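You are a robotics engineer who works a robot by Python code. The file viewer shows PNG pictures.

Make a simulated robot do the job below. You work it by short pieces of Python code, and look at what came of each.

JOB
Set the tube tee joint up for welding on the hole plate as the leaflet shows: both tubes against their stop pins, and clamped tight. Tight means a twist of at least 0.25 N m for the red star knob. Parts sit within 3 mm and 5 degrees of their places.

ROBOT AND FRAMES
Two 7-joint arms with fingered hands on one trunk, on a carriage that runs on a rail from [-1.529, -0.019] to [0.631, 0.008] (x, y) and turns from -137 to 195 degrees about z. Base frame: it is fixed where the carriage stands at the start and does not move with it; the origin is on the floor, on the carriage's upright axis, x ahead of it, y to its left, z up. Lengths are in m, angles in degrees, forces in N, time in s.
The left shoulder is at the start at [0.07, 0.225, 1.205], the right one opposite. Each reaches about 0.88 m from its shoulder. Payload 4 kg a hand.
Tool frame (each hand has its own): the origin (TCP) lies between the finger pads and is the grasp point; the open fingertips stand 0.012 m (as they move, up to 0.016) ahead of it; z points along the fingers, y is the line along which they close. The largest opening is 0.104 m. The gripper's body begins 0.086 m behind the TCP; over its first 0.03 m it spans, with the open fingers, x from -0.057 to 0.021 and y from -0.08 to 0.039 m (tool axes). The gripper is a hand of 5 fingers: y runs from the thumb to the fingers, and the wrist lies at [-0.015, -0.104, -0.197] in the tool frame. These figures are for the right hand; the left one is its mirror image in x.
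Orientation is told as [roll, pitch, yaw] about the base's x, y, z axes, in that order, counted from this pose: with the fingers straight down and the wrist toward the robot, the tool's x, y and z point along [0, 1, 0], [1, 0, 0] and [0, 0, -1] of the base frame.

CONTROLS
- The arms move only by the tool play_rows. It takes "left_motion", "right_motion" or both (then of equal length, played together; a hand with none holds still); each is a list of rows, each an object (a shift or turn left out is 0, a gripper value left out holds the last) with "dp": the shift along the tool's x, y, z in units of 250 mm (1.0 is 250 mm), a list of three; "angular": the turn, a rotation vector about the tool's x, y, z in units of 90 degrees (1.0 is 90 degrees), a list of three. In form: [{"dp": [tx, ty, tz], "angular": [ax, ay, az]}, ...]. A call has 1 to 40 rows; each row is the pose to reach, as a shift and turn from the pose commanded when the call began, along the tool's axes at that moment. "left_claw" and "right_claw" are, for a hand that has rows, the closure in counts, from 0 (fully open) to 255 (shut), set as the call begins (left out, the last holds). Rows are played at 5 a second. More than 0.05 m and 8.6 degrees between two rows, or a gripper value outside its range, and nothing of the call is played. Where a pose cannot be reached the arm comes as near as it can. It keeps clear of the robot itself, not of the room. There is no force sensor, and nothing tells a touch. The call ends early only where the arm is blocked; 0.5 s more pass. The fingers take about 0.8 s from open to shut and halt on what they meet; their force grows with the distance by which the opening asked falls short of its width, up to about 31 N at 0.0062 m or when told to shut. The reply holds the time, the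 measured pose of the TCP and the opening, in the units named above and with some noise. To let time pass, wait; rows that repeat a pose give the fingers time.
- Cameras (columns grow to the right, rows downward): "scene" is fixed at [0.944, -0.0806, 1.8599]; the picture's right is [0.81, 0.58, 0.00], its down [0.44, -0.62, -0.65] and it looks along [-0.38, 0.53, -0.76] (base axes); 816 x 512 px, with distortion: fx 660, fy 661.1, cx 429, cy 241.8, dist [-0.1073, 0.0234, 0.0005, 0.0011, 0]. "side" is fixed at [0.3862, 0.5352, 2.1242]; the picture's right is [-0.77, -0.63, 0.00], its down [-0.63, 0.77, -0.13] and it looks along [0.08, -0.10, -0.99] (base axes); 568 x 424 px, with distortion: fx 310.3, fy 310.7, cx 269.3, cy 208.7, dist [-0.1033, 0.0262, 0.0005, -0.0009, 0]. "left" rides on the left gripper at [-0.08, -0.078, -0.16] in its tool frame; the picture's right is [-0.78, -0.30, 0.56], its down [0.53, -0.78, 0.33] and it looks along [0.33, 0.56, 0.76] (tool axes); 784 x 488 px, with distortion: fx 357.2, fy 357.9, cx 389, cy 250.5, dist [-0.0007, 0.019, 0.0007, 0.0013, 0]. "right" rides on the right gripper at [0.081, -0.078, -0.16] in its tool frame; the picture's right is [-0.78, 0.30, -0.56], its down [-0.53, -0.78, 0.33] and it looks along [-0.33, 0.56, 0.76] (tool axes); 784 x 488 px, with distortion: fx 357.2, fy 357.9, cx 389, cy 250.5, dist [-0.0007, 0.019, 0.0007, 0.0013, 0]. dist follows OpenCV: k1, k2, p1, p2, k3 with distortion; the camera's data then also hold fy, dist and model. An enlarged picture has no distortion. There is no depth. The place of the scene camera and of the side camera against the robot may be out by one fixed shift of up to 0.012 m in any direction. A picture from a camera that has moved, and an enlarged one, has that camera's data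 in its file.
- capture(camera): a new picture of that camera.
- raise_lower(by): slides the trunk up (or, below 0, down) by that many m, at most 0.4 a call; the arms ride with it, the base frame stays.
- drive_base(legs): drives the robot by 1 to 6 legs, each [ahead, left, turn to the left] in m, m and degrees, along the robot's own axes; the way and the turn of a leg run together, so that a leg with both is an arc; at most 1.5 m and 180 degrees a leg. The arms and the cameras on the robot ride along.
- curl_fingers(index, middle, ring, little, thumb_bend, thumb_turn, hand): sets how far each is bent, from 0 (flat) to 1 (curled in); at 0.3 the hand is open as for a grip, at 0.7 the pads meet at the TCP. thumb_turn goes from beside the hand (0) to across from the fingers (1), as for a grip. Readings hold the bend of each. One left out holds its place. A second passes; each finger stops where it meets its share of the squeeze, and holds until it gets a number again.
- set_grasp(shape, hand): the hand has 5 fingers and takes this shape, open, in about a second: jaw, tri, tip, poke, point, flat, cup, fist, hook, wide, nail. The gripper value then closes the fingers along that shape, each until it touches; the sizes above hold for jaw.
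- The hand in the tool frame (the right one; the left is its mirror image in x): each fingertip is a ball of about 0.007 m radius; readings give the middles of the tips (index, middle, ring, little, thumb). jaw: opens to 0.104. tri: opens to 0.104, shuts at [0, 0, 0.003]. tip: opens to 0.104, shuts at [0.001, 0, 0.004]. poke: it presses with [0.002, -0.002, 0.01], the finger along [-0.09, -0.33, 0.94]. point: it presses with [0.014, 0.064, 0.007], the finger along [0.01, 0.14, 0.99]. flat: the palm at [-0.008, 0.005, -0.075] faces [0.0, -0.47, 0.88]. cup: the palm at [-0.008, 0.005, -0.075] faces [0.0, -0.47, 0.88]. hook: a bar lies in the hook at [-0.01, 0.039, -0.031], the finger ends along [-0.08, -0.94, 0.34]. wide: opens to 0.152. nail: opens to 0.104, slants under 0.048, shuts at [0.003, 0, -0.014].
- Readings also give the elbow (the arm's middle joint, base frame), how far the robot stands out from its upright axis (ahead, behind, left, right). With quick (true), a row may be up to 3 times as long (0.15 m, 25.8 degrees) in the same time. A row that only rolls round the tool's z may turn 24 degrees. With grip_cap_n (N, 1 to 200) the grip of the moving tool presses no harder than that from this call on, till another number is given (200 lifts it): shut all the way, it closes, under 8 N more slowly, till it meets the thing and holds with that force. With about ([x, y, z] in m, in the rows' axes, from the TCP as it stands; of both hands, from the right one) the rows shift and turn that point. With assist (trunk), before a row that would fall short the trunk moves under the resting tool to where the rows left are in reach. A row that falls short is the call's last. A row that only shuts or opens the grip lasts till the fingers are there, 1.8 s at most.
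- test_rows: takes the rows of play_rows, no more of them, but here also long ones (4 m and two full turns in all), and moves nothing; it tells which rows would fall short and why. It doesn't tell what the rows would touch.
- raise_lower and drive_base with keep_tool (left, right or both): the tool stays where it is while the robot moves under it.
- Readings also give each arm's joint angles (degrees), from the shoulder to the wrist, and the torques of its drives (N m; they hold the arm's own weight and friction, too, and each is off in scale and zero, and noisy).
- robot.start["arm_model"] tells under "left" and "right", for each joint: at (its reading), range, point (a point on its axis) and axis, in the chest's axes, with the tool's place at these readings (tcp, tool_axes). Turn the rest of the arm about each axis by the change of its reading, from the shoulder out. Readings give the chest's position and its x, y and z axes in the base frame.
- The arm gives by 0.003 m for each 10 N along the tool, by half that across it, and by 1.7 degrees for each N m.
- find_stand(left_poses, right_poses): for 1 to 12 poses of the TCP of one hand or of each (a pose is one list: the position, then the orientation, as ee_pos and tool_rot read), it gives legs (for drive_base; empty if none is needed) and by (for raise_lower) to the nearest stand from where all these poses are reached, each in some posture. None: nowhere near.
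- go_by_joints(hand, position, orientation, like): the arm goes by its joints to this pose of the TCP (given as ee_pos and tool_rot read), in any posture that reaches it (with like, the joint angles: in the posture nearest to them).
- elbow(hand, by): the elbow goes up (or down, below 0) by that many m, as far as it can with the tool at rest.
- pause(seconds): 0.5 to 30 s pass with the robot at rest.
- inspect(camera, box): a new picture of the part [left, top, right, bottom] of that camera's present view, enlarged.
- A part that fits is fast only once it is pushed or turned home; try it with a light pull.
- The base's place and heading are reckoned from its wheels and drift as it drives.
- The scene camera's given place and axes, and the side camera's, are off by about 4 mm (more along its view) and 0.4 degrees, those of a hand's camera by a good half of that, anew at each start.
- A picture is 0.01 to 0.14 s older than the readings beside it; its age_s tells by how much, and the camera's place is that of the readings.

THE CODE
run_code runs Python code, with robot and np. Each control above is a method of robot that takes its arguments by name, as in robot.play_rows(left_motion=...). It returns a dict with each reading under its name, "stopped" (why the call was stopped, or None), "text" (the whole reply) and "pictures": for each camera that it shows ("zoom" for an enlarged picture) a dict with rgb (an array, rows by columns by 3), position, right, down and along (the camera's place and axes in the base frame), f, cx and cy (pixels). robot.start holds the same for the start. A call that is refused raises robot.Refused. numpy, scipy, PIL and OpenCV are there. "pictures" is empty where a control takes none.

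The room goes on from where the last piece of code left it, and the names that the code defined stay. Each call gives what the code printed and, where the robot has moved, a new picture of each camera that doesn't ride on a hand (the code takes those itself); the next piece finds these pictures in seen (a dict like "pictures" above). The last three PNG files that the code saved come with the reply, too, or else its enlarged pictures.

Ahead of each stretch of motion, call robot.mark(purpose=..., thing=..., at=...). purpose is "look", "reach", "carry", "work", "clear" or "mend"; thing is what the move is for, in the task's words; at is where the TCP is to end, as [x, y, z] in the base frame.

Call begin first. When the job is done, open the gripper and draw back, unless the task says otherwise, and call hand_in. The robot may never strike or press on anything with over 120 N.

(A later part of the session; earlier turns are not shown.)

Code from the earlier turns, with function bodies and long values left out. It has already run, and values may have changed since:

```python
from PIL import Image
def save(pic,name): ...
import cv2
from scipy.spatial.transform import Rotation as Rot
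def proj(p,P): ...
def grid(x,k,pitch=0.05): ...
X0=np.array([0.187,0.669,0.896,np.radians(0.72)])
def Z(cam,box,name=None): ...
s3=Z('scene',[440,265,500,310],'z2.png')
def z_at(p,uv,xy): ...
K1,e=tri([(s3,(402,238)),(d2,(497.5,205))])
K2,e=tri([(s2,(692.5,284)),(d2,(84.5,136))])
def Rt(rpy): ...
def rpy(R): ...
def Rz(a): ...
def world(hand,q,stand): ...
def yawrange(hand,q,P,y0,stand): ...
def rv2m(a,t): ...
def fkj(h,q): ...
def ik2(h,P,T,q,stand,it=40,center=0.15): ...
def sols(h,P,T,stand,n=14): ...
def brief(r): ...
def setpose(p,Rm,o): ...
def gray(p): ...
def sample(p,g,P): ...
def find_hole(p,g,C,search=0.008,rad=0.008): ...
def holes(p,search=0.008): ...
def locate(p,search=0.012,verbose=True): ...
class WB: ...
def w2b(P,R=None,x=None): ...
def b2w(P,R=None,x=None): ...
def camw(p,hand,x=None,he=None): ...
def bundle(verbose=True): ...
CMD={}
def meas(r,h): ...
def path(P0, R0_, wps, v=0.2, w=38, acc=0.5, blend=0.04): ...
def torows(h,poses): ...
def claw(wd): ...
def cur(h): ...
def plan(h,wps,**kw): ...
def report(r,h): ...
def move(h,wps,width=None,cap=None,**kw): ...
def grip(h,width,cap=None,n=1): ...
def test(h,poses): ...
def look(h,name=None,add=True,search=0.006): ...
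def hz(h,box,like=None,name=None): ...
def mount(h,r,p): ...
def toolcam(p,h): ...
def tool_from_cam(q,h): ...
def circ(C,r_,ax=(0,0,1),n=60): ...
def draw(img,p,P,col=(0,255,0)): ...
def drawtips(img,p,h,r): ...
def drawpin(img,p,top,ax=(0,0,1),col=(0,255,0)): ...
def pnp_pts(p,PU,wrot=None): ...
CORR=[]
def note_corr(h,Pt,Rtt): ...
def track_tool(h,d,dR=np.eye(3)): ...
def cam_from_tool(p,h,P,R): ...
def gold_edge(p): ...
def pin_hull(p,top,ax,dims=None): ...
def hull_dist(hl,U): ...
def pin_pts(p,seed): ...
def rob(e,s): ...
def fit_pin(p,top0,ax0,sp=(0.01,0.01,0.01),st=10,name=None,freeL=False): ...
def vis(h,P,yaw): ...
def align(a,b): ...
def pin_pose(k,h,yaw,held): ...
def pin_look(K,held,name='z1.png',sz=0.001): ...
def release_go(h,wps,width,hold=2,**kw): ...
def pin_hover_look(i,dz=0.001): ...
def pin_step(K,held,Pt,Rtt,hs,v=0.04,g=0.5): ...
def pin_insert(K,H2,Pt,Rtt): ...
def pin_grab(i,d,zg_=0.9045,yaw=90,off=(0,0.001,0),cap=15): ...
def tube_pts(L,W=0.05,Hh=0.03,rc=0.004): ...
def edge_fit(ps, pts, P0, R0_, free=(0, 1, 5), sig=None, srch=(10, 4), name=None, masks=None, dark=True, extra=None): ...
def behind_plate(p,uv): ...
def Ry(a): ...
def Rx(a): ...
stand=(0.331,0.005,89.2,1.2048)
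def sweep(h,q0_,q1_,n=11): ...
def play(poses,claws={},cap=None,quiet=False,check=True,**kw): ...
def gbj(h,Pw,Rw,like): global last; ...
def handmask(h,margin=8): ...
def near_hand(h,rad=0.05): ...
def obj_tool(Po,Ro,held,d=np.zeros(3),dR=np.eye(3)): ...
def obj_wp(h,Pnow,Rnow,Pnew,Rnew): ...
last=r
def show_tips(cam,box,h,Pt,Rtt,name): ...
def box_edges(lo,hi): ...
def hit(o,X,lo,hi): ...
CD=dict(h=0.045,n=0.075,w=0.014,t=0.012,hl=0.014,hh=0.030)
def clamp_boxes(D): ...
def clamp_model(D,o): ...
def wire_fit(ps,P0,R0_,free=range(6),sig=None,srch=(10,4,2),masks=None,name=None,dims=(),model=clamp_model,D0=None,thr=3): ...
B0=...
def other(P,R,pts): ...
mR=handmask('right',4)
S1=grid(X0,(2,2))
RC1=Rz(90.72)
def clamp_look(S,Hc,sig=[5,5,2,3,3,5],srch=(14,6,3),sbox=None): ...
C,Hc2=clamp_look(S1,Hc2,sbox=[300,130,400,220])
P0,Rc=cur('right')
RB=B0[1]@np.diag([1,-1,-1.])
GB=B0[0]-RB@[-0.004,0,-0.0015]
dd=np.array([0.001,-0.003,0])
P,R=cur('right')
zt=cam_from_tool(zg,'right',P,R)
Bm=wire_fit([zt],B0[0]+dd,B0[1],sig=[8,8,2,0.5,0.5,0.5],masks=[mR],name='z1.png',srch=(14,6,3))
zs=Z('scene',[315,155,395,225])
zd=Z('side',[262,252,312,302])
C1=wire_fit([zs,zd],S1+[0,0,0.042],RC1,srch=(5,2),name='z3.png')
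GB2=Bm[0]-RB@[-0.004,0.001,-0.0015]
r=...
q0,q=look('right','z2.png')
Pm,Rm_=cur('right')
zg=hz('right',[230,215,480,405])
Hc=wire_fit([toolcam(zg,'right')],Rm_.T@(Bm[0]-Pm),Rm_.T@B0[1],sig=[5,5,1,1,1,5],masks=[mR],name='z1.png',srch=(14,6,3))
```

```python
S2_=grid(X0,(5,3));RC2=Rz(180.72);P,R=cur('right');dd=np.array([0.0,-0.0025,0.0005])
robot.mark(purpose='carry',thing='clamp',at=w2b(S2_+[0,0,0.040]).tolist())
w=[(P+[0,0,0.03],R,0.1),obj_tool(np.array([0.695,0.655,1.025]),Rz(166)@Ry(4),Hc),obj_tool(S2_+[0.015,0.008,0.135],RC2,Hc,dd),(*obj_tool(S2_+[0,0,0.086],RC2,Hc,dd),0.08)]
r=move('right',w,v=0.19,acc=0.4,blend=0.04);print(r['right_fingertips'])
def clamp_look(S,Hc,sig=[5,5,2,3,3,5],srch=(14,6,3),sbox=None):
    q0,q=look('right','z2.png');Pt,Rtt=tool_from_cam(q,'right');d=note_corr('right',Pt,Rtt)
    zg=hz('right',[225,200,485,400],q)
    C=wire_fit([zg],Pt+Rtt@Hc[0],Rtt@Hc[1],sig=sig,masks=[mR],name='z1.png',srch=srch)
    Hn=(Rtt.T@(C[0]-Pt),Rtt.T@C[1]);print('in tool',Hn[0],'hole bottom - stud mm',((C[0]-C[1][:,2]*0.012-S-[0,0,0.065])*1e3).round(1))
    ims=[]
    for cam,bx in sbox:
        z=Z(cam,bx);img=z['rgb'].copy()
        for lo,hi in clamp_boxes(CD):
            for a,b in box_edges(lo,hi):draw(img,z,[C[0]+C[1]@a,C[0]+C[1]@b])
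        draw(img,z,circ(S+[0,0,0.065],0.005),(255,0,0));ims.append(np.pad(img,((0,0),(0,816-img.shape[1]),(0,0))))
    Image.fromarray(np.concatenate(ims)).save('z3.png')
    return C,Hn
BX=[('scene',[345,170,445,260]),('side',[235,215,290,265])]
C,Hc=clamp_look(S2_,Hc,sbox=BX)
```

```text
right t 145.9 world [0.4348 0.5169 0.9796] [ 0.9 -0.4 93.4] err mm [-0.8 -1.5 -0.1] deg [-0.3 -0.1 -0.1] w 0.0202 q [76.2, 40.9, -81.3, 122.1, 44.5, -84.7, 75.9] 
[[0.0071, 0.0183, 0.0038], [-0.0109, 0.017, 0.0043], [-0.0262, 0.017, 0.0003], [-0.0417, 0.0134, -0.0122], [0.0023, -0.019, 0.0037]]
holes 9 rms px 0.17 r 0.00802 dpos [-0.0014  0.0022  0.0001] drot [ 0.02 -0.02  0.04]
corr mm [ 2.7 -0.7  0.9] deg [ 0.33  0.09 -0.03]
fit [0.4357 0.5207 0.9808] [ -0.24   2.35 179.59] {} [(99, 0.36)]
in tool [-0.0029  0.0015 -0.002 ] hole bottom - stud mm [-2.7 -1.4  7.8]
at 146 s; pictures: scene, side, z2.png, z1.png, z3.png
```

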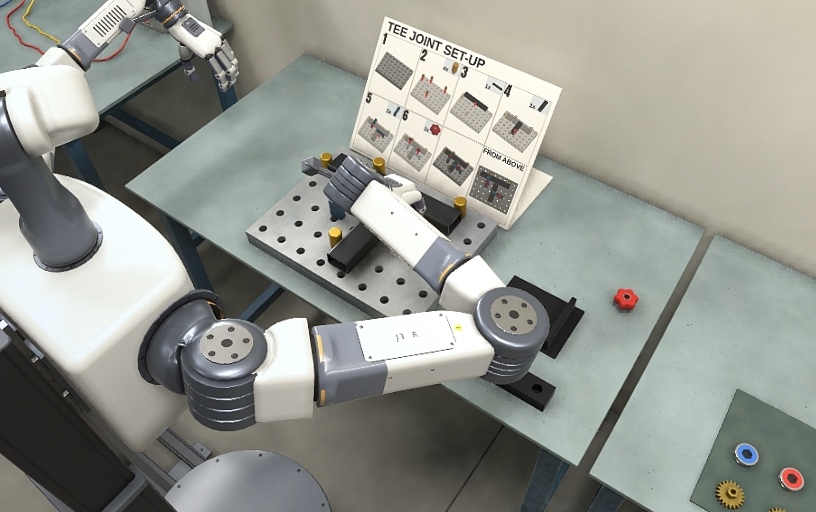

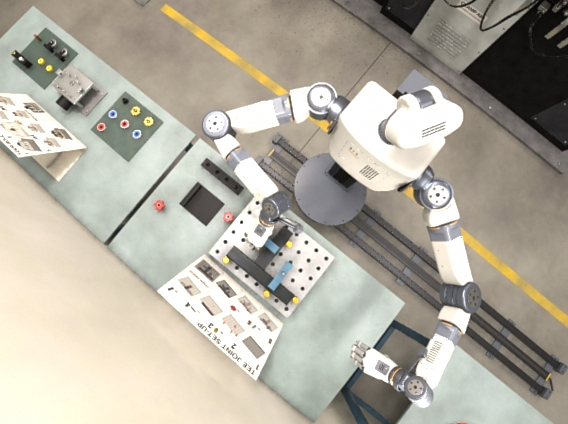

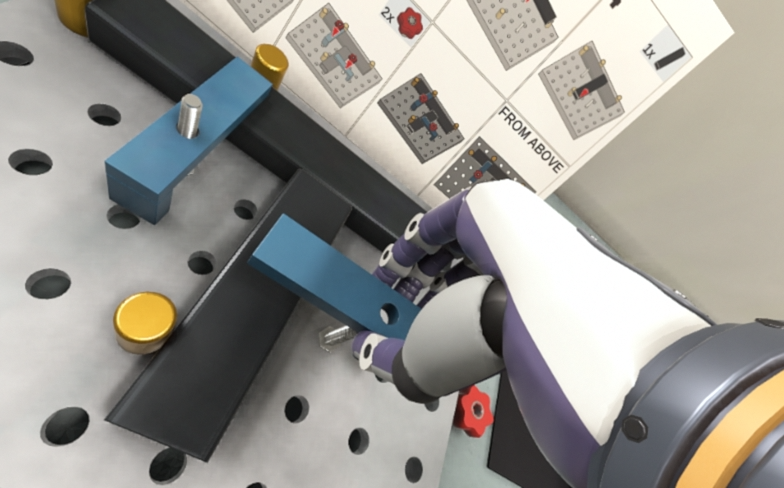

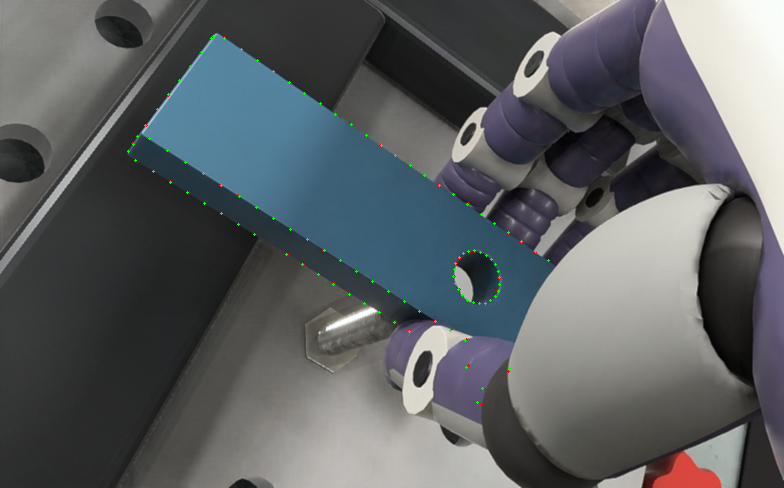

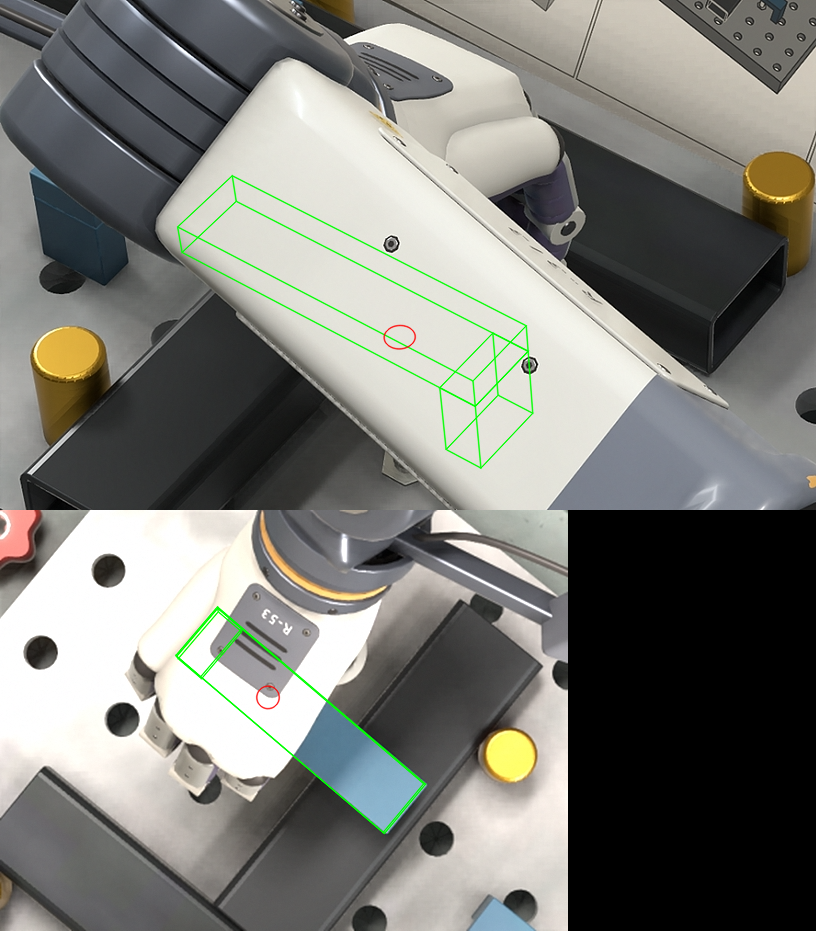

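```python
q0,q=look('right',add=False);zg=hz('right',[225,200,485,400],q);zd=Z('side',[250,228,285,258])
C=wire_fit([zg,zd],*C,sig=[5,5,2,3,3,5],masks=[mR,near_hand('right')],srch=(5,2));print(C[0]-C[1][:,2]*0.012-S2_)
w=[(*obj_wp('right',*C,S2_+[0,0,0.0805],RC2),0.02),(*obj_wp('right',*C,S2_+[0,0,0.070],RC2),0.015)]
r=move('right',w,acc=0.2,blend=0.001)
C,Hc2=clamp_look(S2_,Hc,sbox=BX)
e=C[0]-C[1][:,2]*0.012-S2_-[0,0,0.065]
if e[2]<-0.003 and np.hypot(*e[:2])<0.0013:
    r=move('right',[(*obj_wp('right',*C,S2_+[0,0,0.042],RC2),0.04)],acc=0.2)
    C,Hc2=clamp_look(S2_,Hc2,sbox=BX)
```

```text
holes 9 rms px 0.16 r 0.00802 dpos [-0.0015  0.0022  0.0001] drot [ 0.02 -0.02  0.04]
fit [0.4357 0.5208 0.9807] [  0.04   1.92 179.82] {} [(97, 0.37), (48, 0.2)]
[-0.0028 -0.0014  0.0727]
right t 147.6 world [0.4383 0.5184 0.9643] [ 3.  -0.6 94.4] err mm [-0.4 -1.4 -0.8] deg [-0.3  0.1  0.1] w 0.0197 q [73.8, 43.1, -81.3, 121.9, 42.9, -80.1, 75.0] 
holes 7 rms px 0.13 r 0.00804 dpos [-0.0017  0.0028 -0.001 ] drot [-0.03  0.06  0.03]
corr mm [ 1.8 -1.4  0.7] deg [ 0.22 -0.11 -0.15]
fit [0.4402 0.5229 0.9661] [  -0.     -0.   -178.51] {} [(97, 0.35)]
in tool [-0.0033  0.0015 -0.0019] hole bottom - stud mm [ 1.3  0.7 -6.9]
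at 148 s; pictures: scene, side, z2.png, z1.png, z3.png
```

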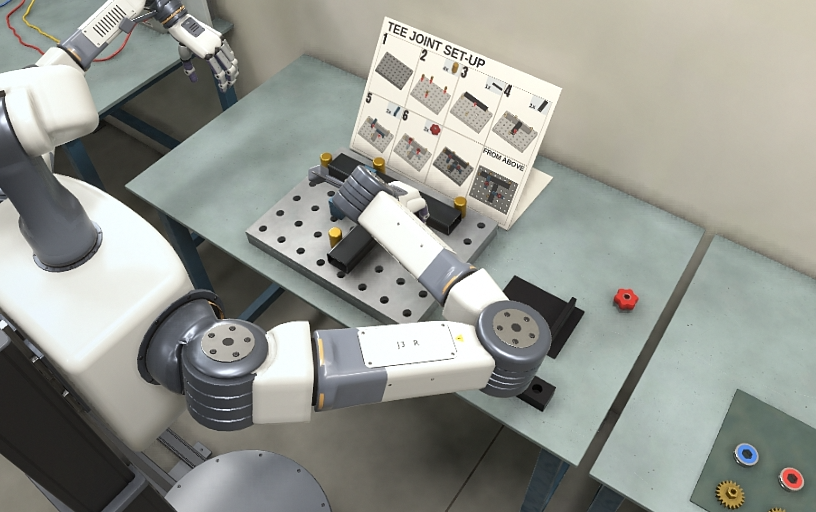

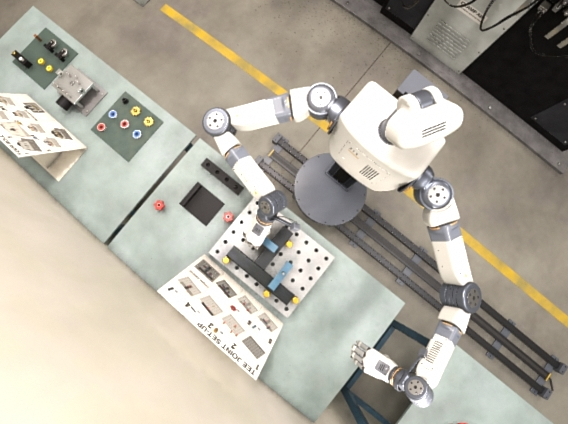

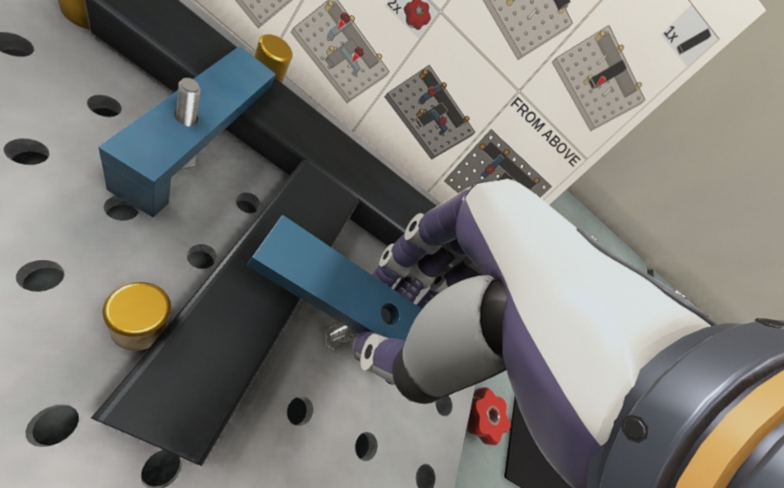

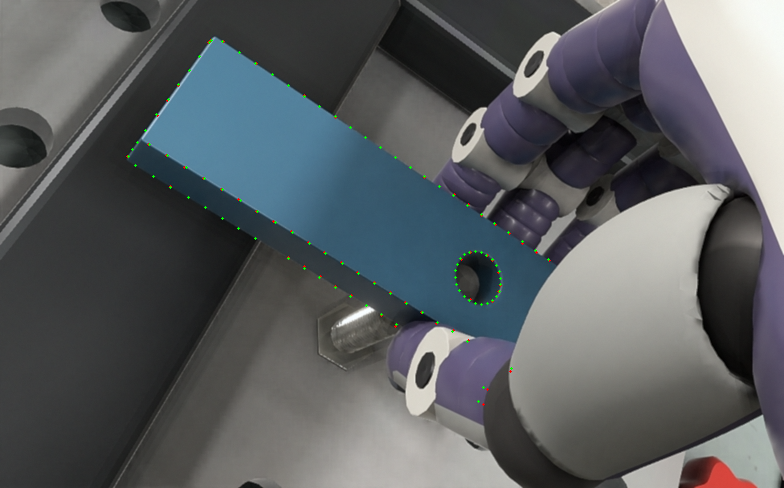

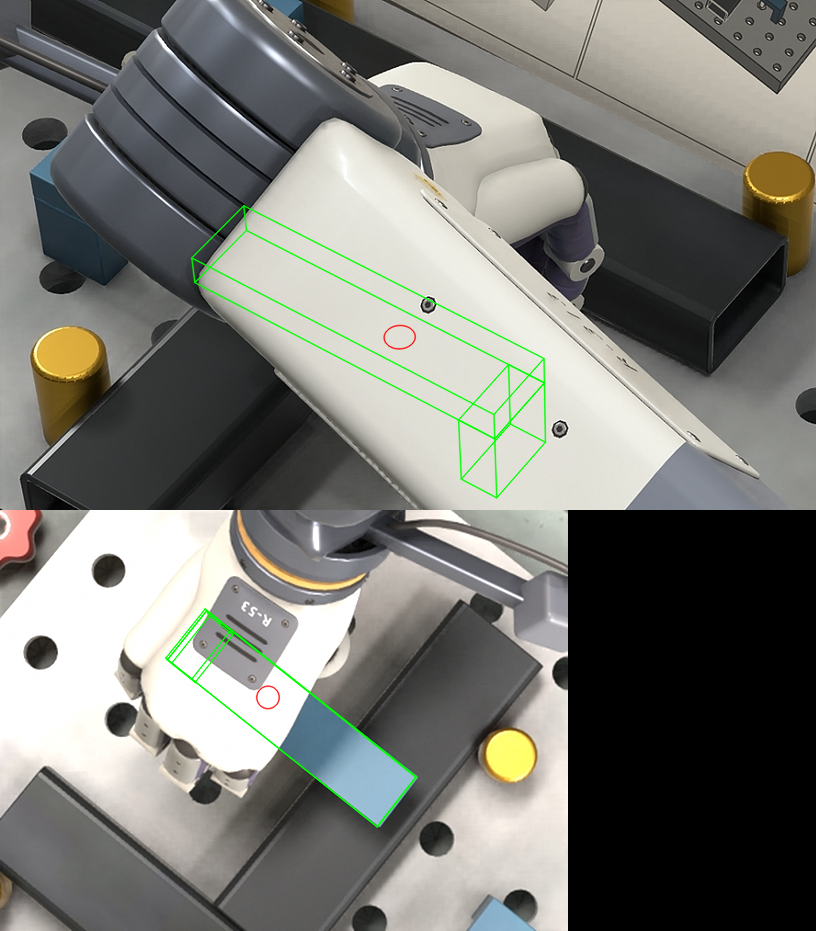

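```python
r=move('right',[(*obj_wp('right',*C,S2_+[0.0003,0.0002,0.063],RC2),0.03),(*obj_wp('right',*C,S2_+[0.0003,0.0002,0.0415],RC2),0.04)],acc=0.2,blend=0.003)
C,Hc2=clamp_look(S2_,Hc2,sbox=BX)
```

```text
right t 148.9 world [0.4379 0.5188 0.937 ] [ 3.  -0.6 93.8] err mm [ 0.2 -0.4  0.5] deg [-0.3  0.1  0.2] w 0.0199 q [71.4, 42.7, -83.8, 120.7, 38.9, -78.0, 76.7] 
holes 6 rms px 0.11 r 0.00804 dpos [-0.0013  0.0016  0.0002] drot [-0.08  0.05 -0.01]
corr mm [ 1.6 -2.1  0.1] deg [ 0.28 -0.07 -0.4 ]
fit [0.4395 0.5226 0.939 ] [   0.17    1.   -179.02] {} [(82, 0.47)]
in tool [-0.0034  0.0012 -0.0028] hole bottom - stud mm [  0.8   0.4 -34. ]
at 149 s; pictures: scene, side, z2.png, z1.png, z3.png
```

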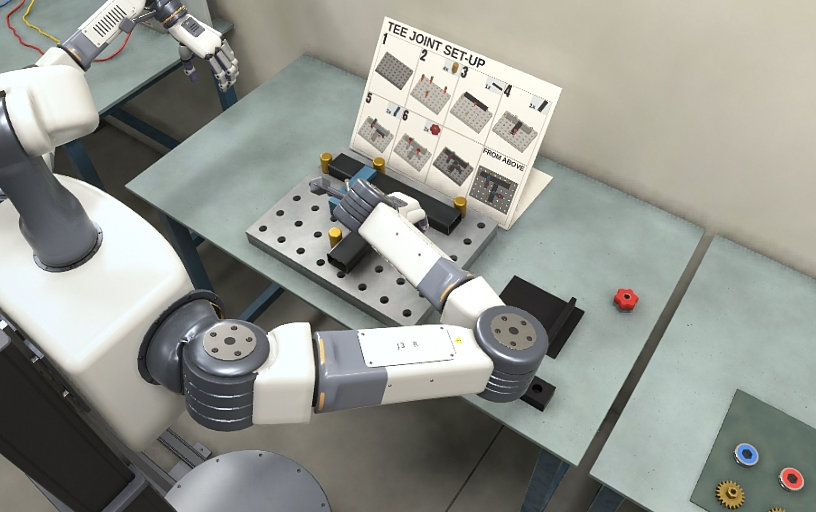

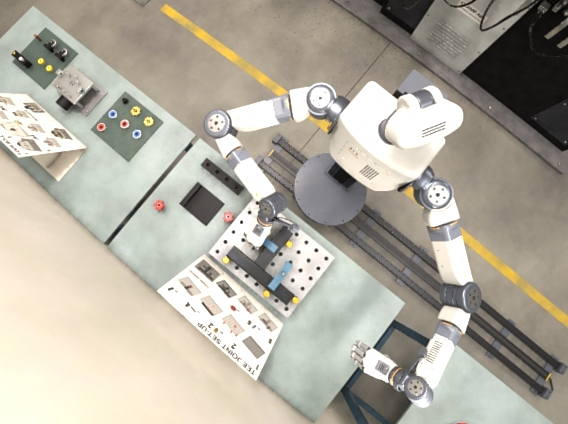

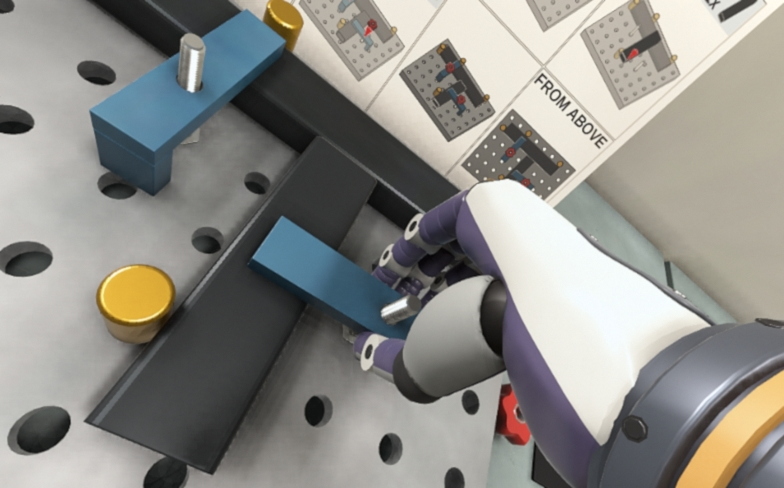

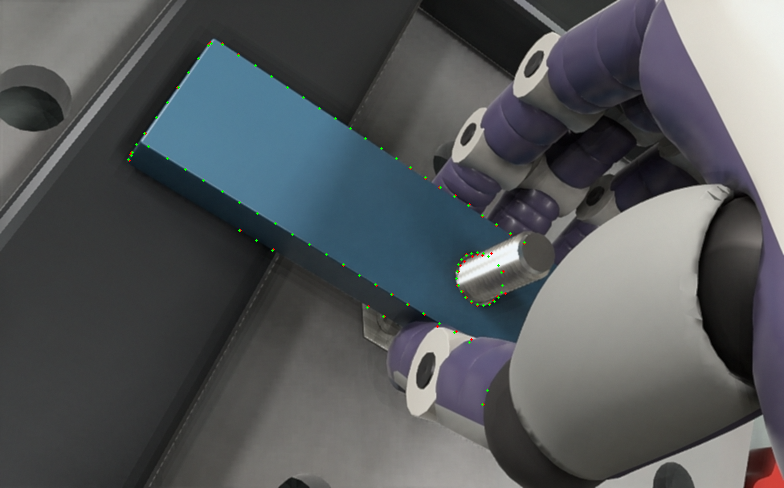

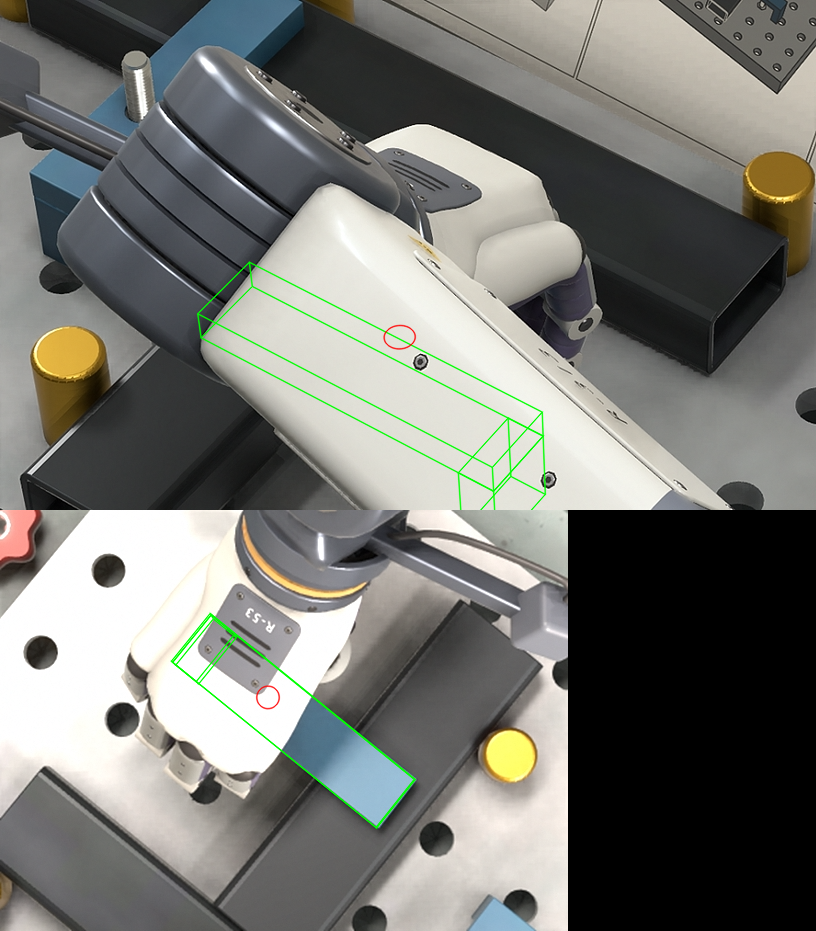

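```python
def red_mask(p,thr=0.25):
    a=cv2.GaussianBlur(p['rgb'].astype(np.float32),(0,0),0.7);return ((a[...,0]-a[...,1])/(a.sum(-1)+20)>thr).astype(np.uint8)
def top_view(p,C,half=0.03,n=400):
    xs=np.linspace(-half,half,n);X,Y=np.meshgrid(xs,-xs);uv=proj(p,(np.stack([X,Y,0*X],-1)+C).reshape(-1,3)).reshape(n,n,2).astype(np.float32)
    return cv2.remap(p['rgb'],uv[...,0],uv[...,1],cv2.INTER_LINEAR)
k2z=Z('scene',[605,283,647,317]);k2d=Z('side',[148,195,172,217]);k1d=Z('side',[217,206,241,228])
Image.fromarray(np.concatenate([np.concatenate([top_view(s3,K1),top_view(k1d,K1)],1),np.concatenate([top_view(k2z,K2),top_view(k2d,K2)],1)])).save('z1.png')
save(k2z,'z2.png')
q0,q=look('right',add=False)
qR=np.array(last['right_joint angles'])
for S in(S1,S2_):
    P=S+[0,0,0.08];q_,e,_=ik2('right',P,Rt([0,0,100]),qR,stand);out=[]
    for rngs in(range(100,-60,-20),range(100,330,20)):
        qq=q_
        for y in rngs:
            qq,e,el=ik2('right',P,Rt([0,0,y]),qq,stand,it=25)
            print(S[:2].round(2),y,qq.round(),'ok' if e<1e-3 else 'NO',el.round(2))
            if e>1e-3:break
```

```text
holes 6 rms px 0.13 r 0.00804 dpos [-0.0013  0.0016  0.0002] drot [-0.1   0.06 -0.01]
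[0.29 0.57] 100 [ 85.  16. -90.  98.  50. -78.  75.] ok [0.63 0.4  1.18]
[0.29 0.57] 80 [ 91.  10. -97.  94.  54. -87.  97.] ok [0.6  0.41 1.21]
[0.29 0.57] 60 [  97.    2. -103.   87.   64.  -93.  115.] ok [0.56 0.41 1.24]
[0.29 0.57] 40 [ 100.   -5. -108.   77.   75.  -98.  130.] ok [0.52 0.41 1.26]
[0.29 0.57] 20 [ 100.  -11. -111.   65.   86. -103.  141.] ok [0.48 0.4  1.25]
[0.29 0.57] 0 [  98.  -16. -112.   52.   94. -109.  151.] ok [0.45 0.39 1.24]
[0.29 0.57] -20 [  96.  -21. -115.   36.  104. -114.  161.] ok [0.42 0.38 1.23]
[0.29 0.57] -40 [  93.  -22. -126.   18.  120. -114.  169.] NO [0.42 0.38 1.21]
[0.29 0.57] 100 [ 85.  16. -90.  98.  50. -78.  75.] ok [0.63 0.4  1.18]
[0.29 0.57] 120 [ 81.  20. -84.  98.  54. -69.  51.] ok [0.66 0.39 1.16]
[0.29 0.57] 140 [ 77.  22. -79.  94.  65. -62.  22.] ok [0.67 0.39 1.14]
[0.29 0.57] 160 [ 75.  21. -74.  87.  80. -63.  -8.] ok [0.66 0.39 1.13]
[0.29 0.57] 180 [ 74.  17. -70.  77.  93. -70. -36.] ok [0.64 0.39 1.12]
[0.29 0.57] 200 [ 76.  11. -70.  66. 102. -81. -61.] ok [0.61 0.4  1.13]
[0.29 0.57] 220 [ 80.   4. -74.  52. 109. -92. -83.] ok [0.57 0.41 1.15]
[0.29 0.57] 240 [  83.   -5.  -79.   36.  112. -103. -106.] ok [0.51 0.41 1.17]
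[0.29 0.57] 260 [  87.  -18.  -94.   13.  117. -114. -135.] NO [0.44 0.39 1.19]
[0.44 0.52] 100 [ 81.  43. -85. 121.  49. -78.  70.] ok [0.78 0.33 1.16]
[0.44 0.52] 80 [ 89.  37. -95. 120.  50. -88.  94.] ok [0.75 0.35 1.2 ]
[0.44 0.52] 60 [  98.   29. -105.  115.   59.  -94.  117.] ok [0.71 0.37 1.24]
[0.44 0.52] 40 [ 104.   21. -111.  109.   71.  -97.  136.] ok [0.67 0.39 1.28]
[0.44 0.52] 20 [ 108.   15. -117.  100.   86.  -98.  150.] ok [0.63 0.39 1.3 ]
[0.44 0.52] 0 [ 110.    9. -122.   91.  100.  -98.  162.] ok [0.6  0.39 1.31]
[0.44 0.52] -20 [ 114.    4. -130.   83.  117.  -95.  171.] ok [0.57 0.39 1.33]
[0.44 0.52] -40 [ 119.   -6. -146.   75.  143.  -89.  171.] NO [0.52 0.37 1.36]
[0.44 0.52] 100 [ 81.  43. -85. 121.  49. -78.  70.] ok [0.78 0.33 1.16]
[0.44 0.52] 120 [ 76.  47. -79. 118.  57. -67.  44.] ok [0.8  0.31 1.15]
[0.44 0.52] 140 [ 73.  48. -75. 113.  72. -61.  14.] ok [0.8  0.3  1.14]
[0.44 0.52] 160 [ 70.  46. -70. 106.  88. -63. -16.] ok [0.79 0.31 1.13]
[0.44 0.52] 180 [ 69.  42. -67.  97. 100. -72. -41.] ok [0.77 0.32 1.12]
[0.44 0.52] 200 [ 73.  37. -69.  88. 108. -82. -63.] ok [0.75 0.34 1.13]
[0.44 0.52] 220 [ 78.  32. -76.  80. 115. -91. -82.] ok [0.72 0.36 1.15]
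[0.44 0.52] 240 [  84.   26.  -85.   73.  120.  -99. -101.] ok [0.69 0.38 1.17]
[0.44 0.52] 260 [  88.   21.  -93.   68.  122. -106. -120.] ok [0.66 0.4  1.2 ]
[0.44 0.52] 280 [  92.   16. -100.   67.  120. -110. -137.] ok [0.64 0.4  1.21]
[0.44 0.52] 300 [  96.   13. -105.   70.  116. -113. -154.] ok [0.62 0.41 1.23]
[0.44 0.52] 320 [  98.   11. -109.   75.  109. -112. -169.] ok [0.61 0.41 1.25]
at 149 s; pictures: z1.png, z2.png
```

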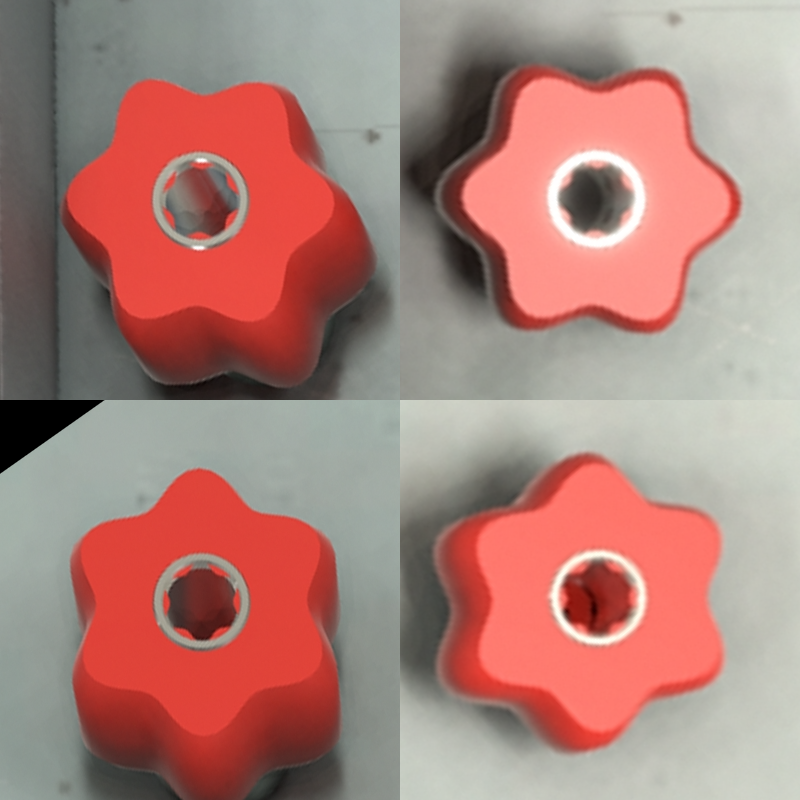

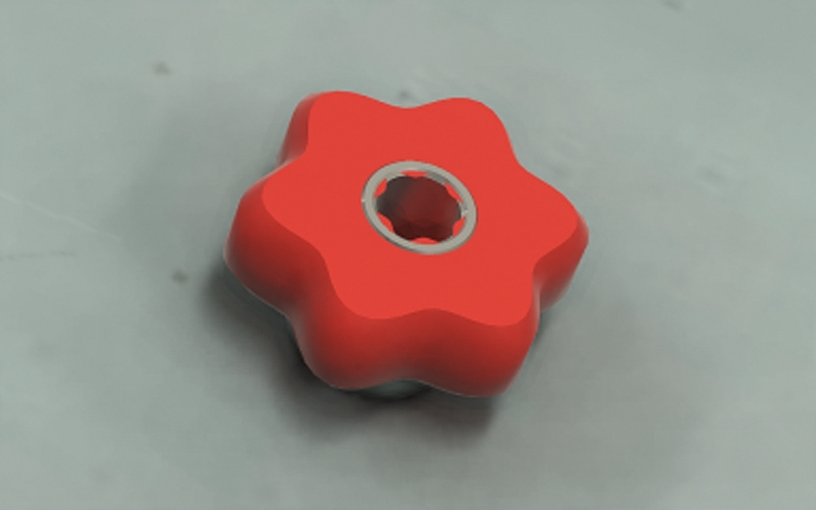

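```python
P0,Rc=cur('right');GK=np.array([*K1[:2],0.8847]);dd=np.array([0.0015,-0.002,0])
robot.mark(purpose='reach',thing='red star knob',at=w2b(GK).tolist())
r=release_go('right',[(P0+[0,0,0.06],Rc,0.12),(GK+dd+[-0.015,0,0.11],89.5),(GK+dd+[0,0,0.045],89.5,0.12)],0.046,blend=0.04)
r=robot.set_grasp(shape='tri',hand='right');last=r
q0,q=look('right','z2.png');Pt,Rtt=tool_from_cam(q,'right');d=note_corr('right',Pt,Rtt)
zg=hz('right',[290,260,430,390],q,'z1.png')
zd=Z('side',[235,215,285,265])
C2=wire_fit([q,zd],S2_+[0,0,0.042],RC2,srch=(5,2),masks=[mR,near_hand('right')],name='z3.png');print(C2[0]-S2_)
```

```text
right t 152.6 world [0.595  0.5386 0.9296] [ 0.1  0.1 89.7] err mm [-2.2 -1.1 -0.1] deg [-0.1  0.1  0.2] w 0.0455 q [70.5, 63.5, -82.3, 117.6, 45.2, -64.7, 62.1] 
holes 8 rms px 0.44 r 0.00799 dpos [-0.002   0.0043  0.0003] drot [-0.15  0.03  0.09]
corr mm [ 2.6 -3.  -0.7] deg [ 0.22 -0.11 -0.32]
fit [0.4388 0.5233 0.9376] [   0.26    0.73 -178.38] {} [(91, 0.41), (158, 0.3)]
[-0.      0.0012  0.0416]
at 154 s; pictures: scene, side, z2.png, z1.png, z3.png
```

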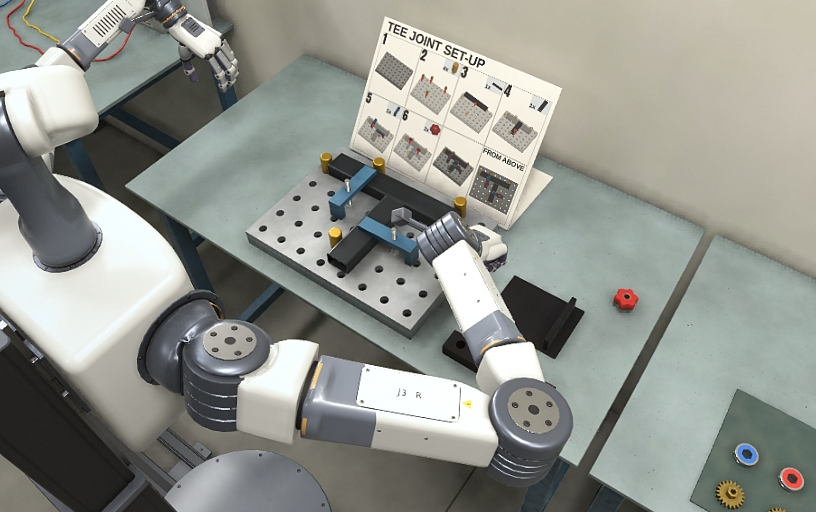

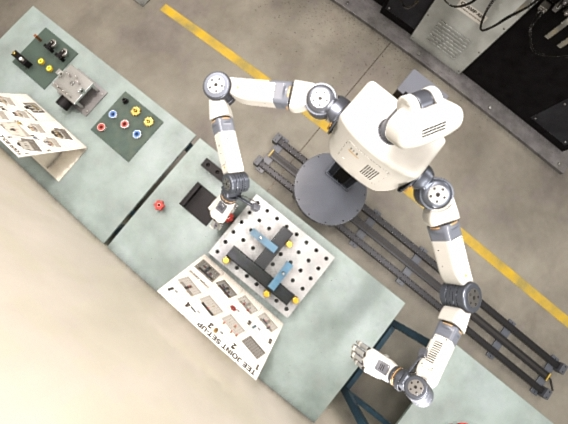

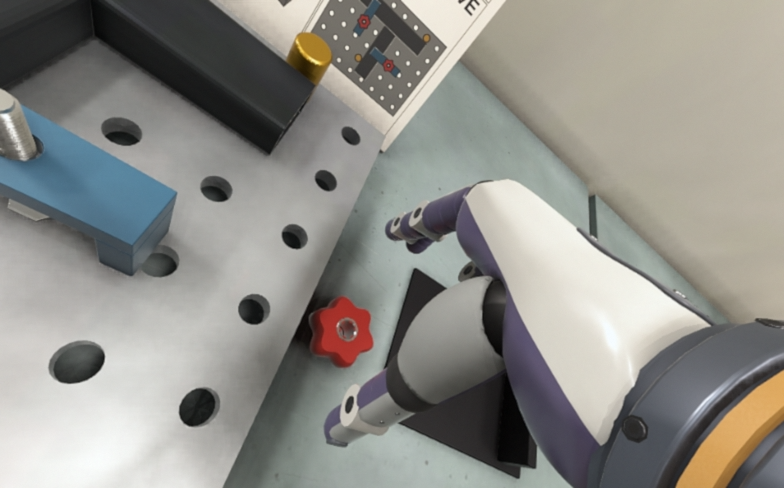

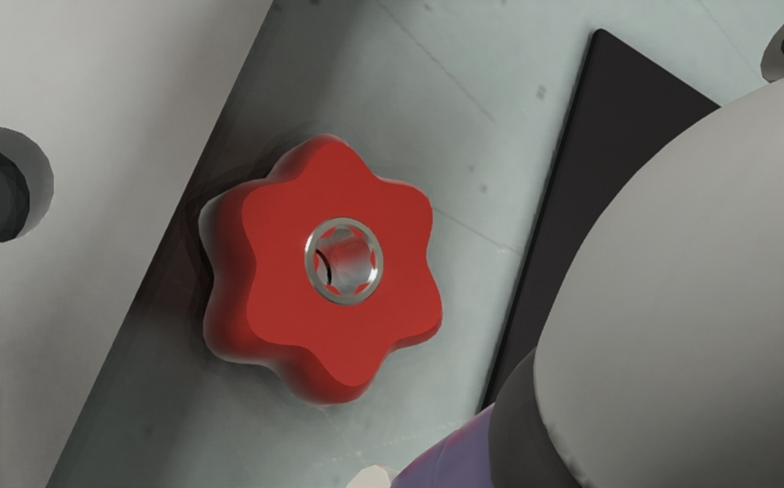

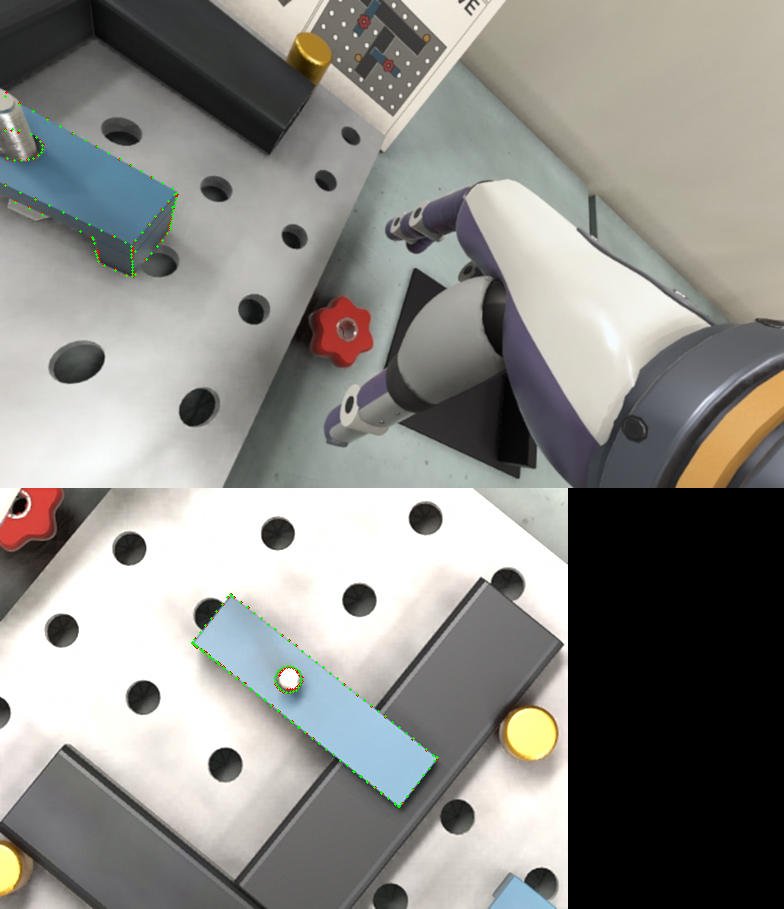

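```python
KD=dict(r0=0.018,a=0.002,ro=0.0072,b=0.0)
def knob_model(D,o):
    S=[]
    for t in np.linspace(0,2*np.pi,96,endpoint=False):
        r_=D['r0']+D['a']*np.cos(6*t)+D['b']*np.cos(12*t);dr=-6*D['a']*np.sin(6*t);e=np.array([np.cos(t),np.sin(t),0]);n=np.array([-np.sin(t),np.cos(t),0]);T=dr*e+r_*n
        S.append((r_*e,T/np.linalg.norm(T)))
    for t in np.linspace(0,2*np.pi,36,endpoint=False):S.append((D['ro']*np.array([np.cos(t),np.sin(t),0]),np.array([-np.sin(t),np.cos(t),0])))
    return S,[]
Kf=wire_fit([zg,s3],K1,Rz(0),sig=[5,5,3,0.3,0.3,10],model=knob_model,D0=KD,dims=('r0','a','ro','b'),srch=(8,4,3),name='z1.png',thr=1.0)
KD=Kf[2]
K2f=wire_fit([k2z,k2d],K2,Rz(30),sig=[5,5,3,0.3,0.3,10],model=knob_model,D0=KD,srch=(6,3),thr=1.0)
Kh=wire_fit([zg],Kf[0],Kf[1],sig=[5,5,0.3,0.3,0.3,10],model=knob_model,D0=KD,srch=(8,4,3),thr=1.0)
```

```text
fit [0.5959 0.5416 0.8882] [-0.16 -0.04 -1.45] {'r0': 0.018, 'a': 0.0021, 'ro': 0.0073, 'b': 0.0} [(132, 0.17), (132, 0.37)]
fit [0.8451 0.6878 0.8876] [-0.07 -0.19 31.08] {} [(132, 0.19), (132, 0.48)]
fit [0.5959 0.5417 0.8882] [-0.27 -0.06 -1.39] {} [(132, 0.09)]
at 154 s; pictures: z1.png
```

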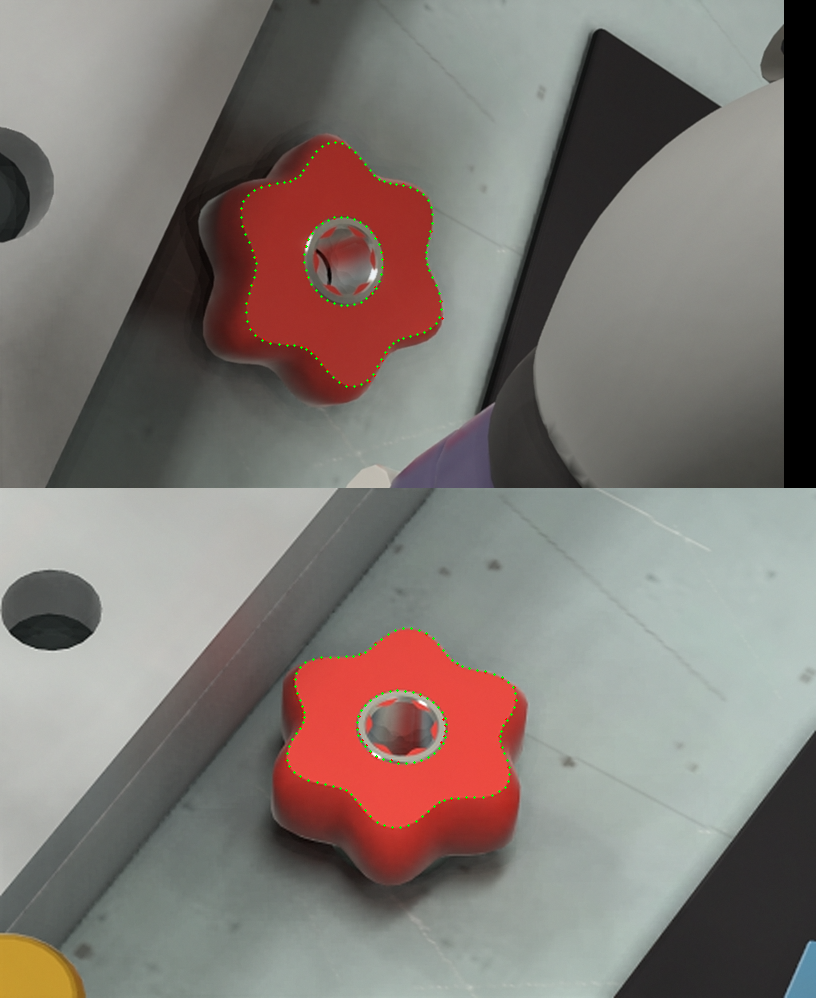

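```python
dR=CORR[-1][4];RK=Rt([0,0,88.6]);GK=np.array([0.5959,0.5417,0.8845])-RK@[0,0.0005,0]
r=move('right',[(GK+d+[0,0,0.025],dR@RK,0.05),(GK+d,dR@RK,0.05)],width=0.056,blend=0.008,acc=0.25)
if np.linalg.norm(meas(r,'right')[0]-CMD['right'][0])<0.004:
    r=grip('right',0.0,cap=15);print(r['right_fingertips'])
q0,q=look('right','z2.png');Pt,Rtt=(tool_from_cam(q,'right') if q is not None else track_tool('right',d,dR));print(Pt)
zg=hz('right',[310,245,470,375])
Hk=wire_fit([toolcam(zg,'right')],Rtt.T@(Kf[0]-Pt),Rtt.T@Kf[1],sig=[5,5,1,2,2,10],model=knob_model,D0=KD,masks=[mR],name='z1.png',srch=(14,6,3),thr=1.0)
```

```text
right t 155.1 world [0.5969 0.5372 0.8829] [ 0.1  0.1 88.7] err mm [-1.6 -1.  -0.9] deg [-0.3  0.2  0.4] w 0.0547 q [65.0, 62.2, -83.7, 115.1, 38.6, -61.2, 65.7] 
right t 156.5 world [0.5972 0.5373 0.8834] [ 0.2  0.2 88.5] err mm [-1.3 -0.9 -0.4] deg [-0.4  0.4  0.2] w 0.0347 q [65.0, 62.2, -83.7, 115.2, 38.6, -61.2, 65.7] 
[[0.0089, 0.0237, 0.0038], [-0.0078, 0.0242, 0.0044], [-0.0255, -0.0065, -0.0579], [-0.0366, -0.0077, -0.0642], [-0.0001, -0.0268, 0.0032]]
holes 7 rms px 0.61 r 0.00799 dpos [-0.0018  0.004   0.0005] drot [-0.22 -0.01  0.17]
[0.5964 0.5406 0.8841]
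fit [ 0.0007  0.0013 -0.0045] [-179.89    0.15 -179.  ] {} [(127, 0.32)]
at 156 s; pictures: scene, side, z2.png, z1.png
```

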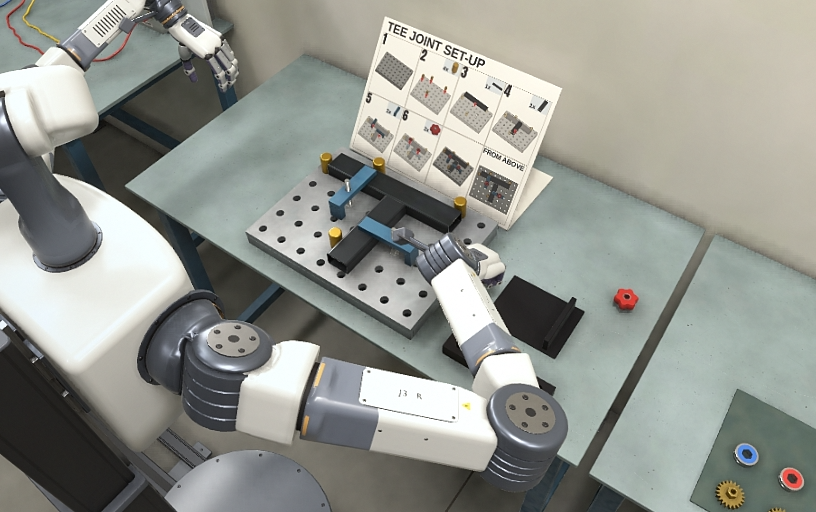

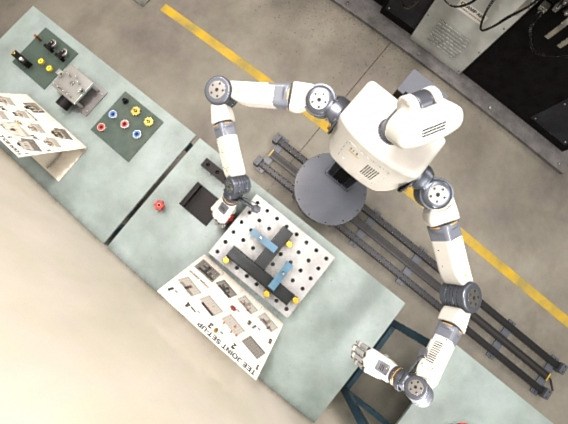

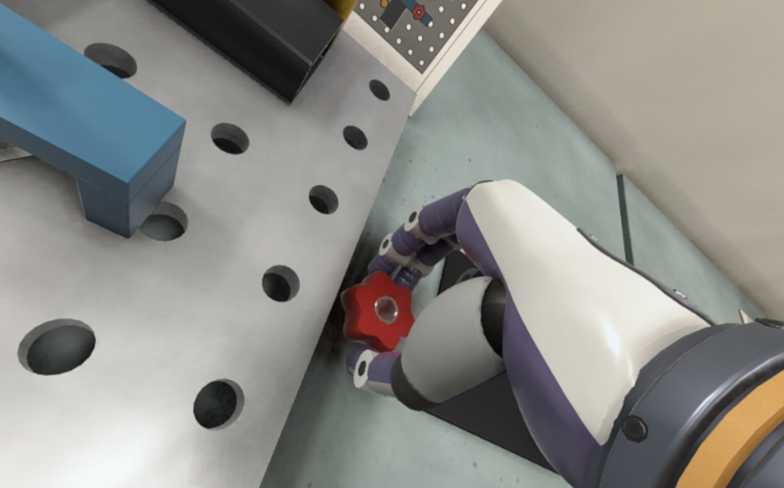

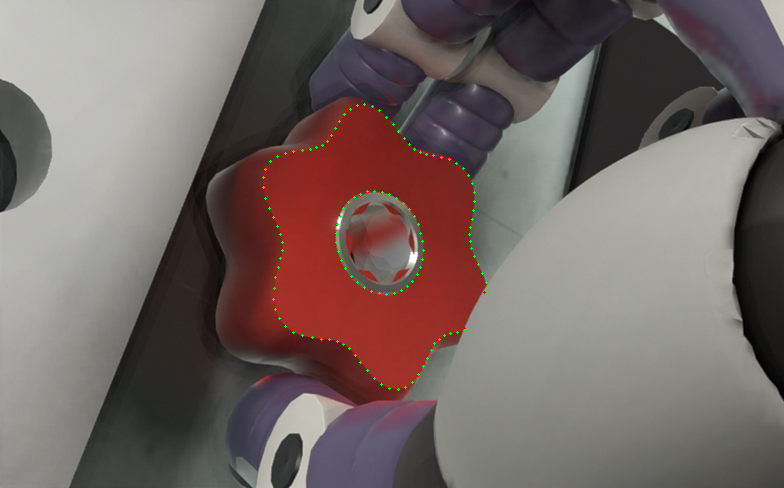

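```python
KH=0.028;P,R=cur('right');dd=np.array([-0.001,-0.0015,0.0])
def knob_tool(S,ztop,yaw,Hk,dd=np.zeros(3)):
    R=Rt([0,0,yaw]);R=align(R@Hk[1][:,2],[0,0,1])@R
    return np.array([S[0],S[1],ztop])-R@Hk[0]+dd,R
robot.mark(purpose='carry',thing='red star knob',at=w2b(S1+[0,0,0.088]).tolist())
w=[(P+[0.001,0,0.04],R,0.1),(P+[-0.005,0,0.135],Rt([0,0,100])),knob_tool(S1+[0.02,0,0],1.03,205,Hk,dd),(*knob_tool(S1,0.997,210,Hk,dd),0.08)]
r=move('right',w,v=0.19,acc=0.4,blend=0.04,w=41);print(r['right_fingertips'])
def knob_look(S,Hk,sig=[5,5,2,3,3,10],srch=(12,6,3),sbox=None):
    q0,q=look('right','z2.png')
    if q is None:q=q0
    Pt,Rtt=tool_from_cam(q,'right');d=note_corr('right',Pt,Rtt)
    zg=hz('right',[310,245,470,375],q)
    C=wire_fit([zg],Pt+Rtt@Hk[0],Rtt@Hk[1],sig=sig,model=knob_model,D0=KD,masks=[mR],name='z1.png',srch=srch,thr=1.0)
    Hn=(Rtt.T@(C[0]-Pt),Rtt.T@C[1]);print('in tool',Hn[0],Rot.from_matrix(Hn[1]).as_euler('xyz',degrees=True).round(1),'hub bottom - stud top mm',((C[0]-C[1][:,2]*KH-S-[0,0,0.065])*1e3).round(1))
    if sbox:
        z=Z('scene',sbox);img=z['rgb'].copy();draw(img,z,C[0]+np.array([s[0] for s in knob_model(KD,0)[0][:96]])@C[1].T);draw(img,z,circ(C[0]-C[1][:,2]*KH,0.009,C[1][:,2]),(0,128,255))
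        draw(img,z,circ(S+[0,0,0.065],0.005),(255,255,0));Image.fromarray(img).save('z3.png')
    return C,Hn
SB1=[315,140,385,200]
C,Hk=knob_look(S1,Hk,sbox=SB1)
```

```text
right t 161.2 world [0.287  0.5687 0.9923] [   0.3    0.  -149.7] err mm [-1.1 -1.3 -0.2] deg [-0.2  0.   0.3] w 0.0336 q [80.6, 8.4, -75.3, 59.1, 110.0, -84.9, -72.1] 
[[0.0089, 0.0237, 0.0038], [-0.0083, 0.0229, 0.0032], [-0.025, -0.0035, -0.0641], [-0.0375, -0.0067, -0.0702], [-0.0001, -0.0268, 0.0032]]
holes 9 rms px 0.03 r 0.00792 dpos [-0.0003  0.0011  0.    ] drot [ 0.54 -0.4   0.04]
corr mm [ 0.3 -3.5 -0.8] deg [-0.4   0.37 -0.23]
fit [0.287  0.5725 0.9978] [ -0.54  -1.02 119.78] {} [(130, 0.27)]
in tool [ 0.0005  0.001  -0.0045] [-179.9    1.  -179.5] hub bottom - stud top mm [-1.2  2.8  8.8]
at 161 s; pictures: scene, side, z2.png, z1.png, z3.png
```

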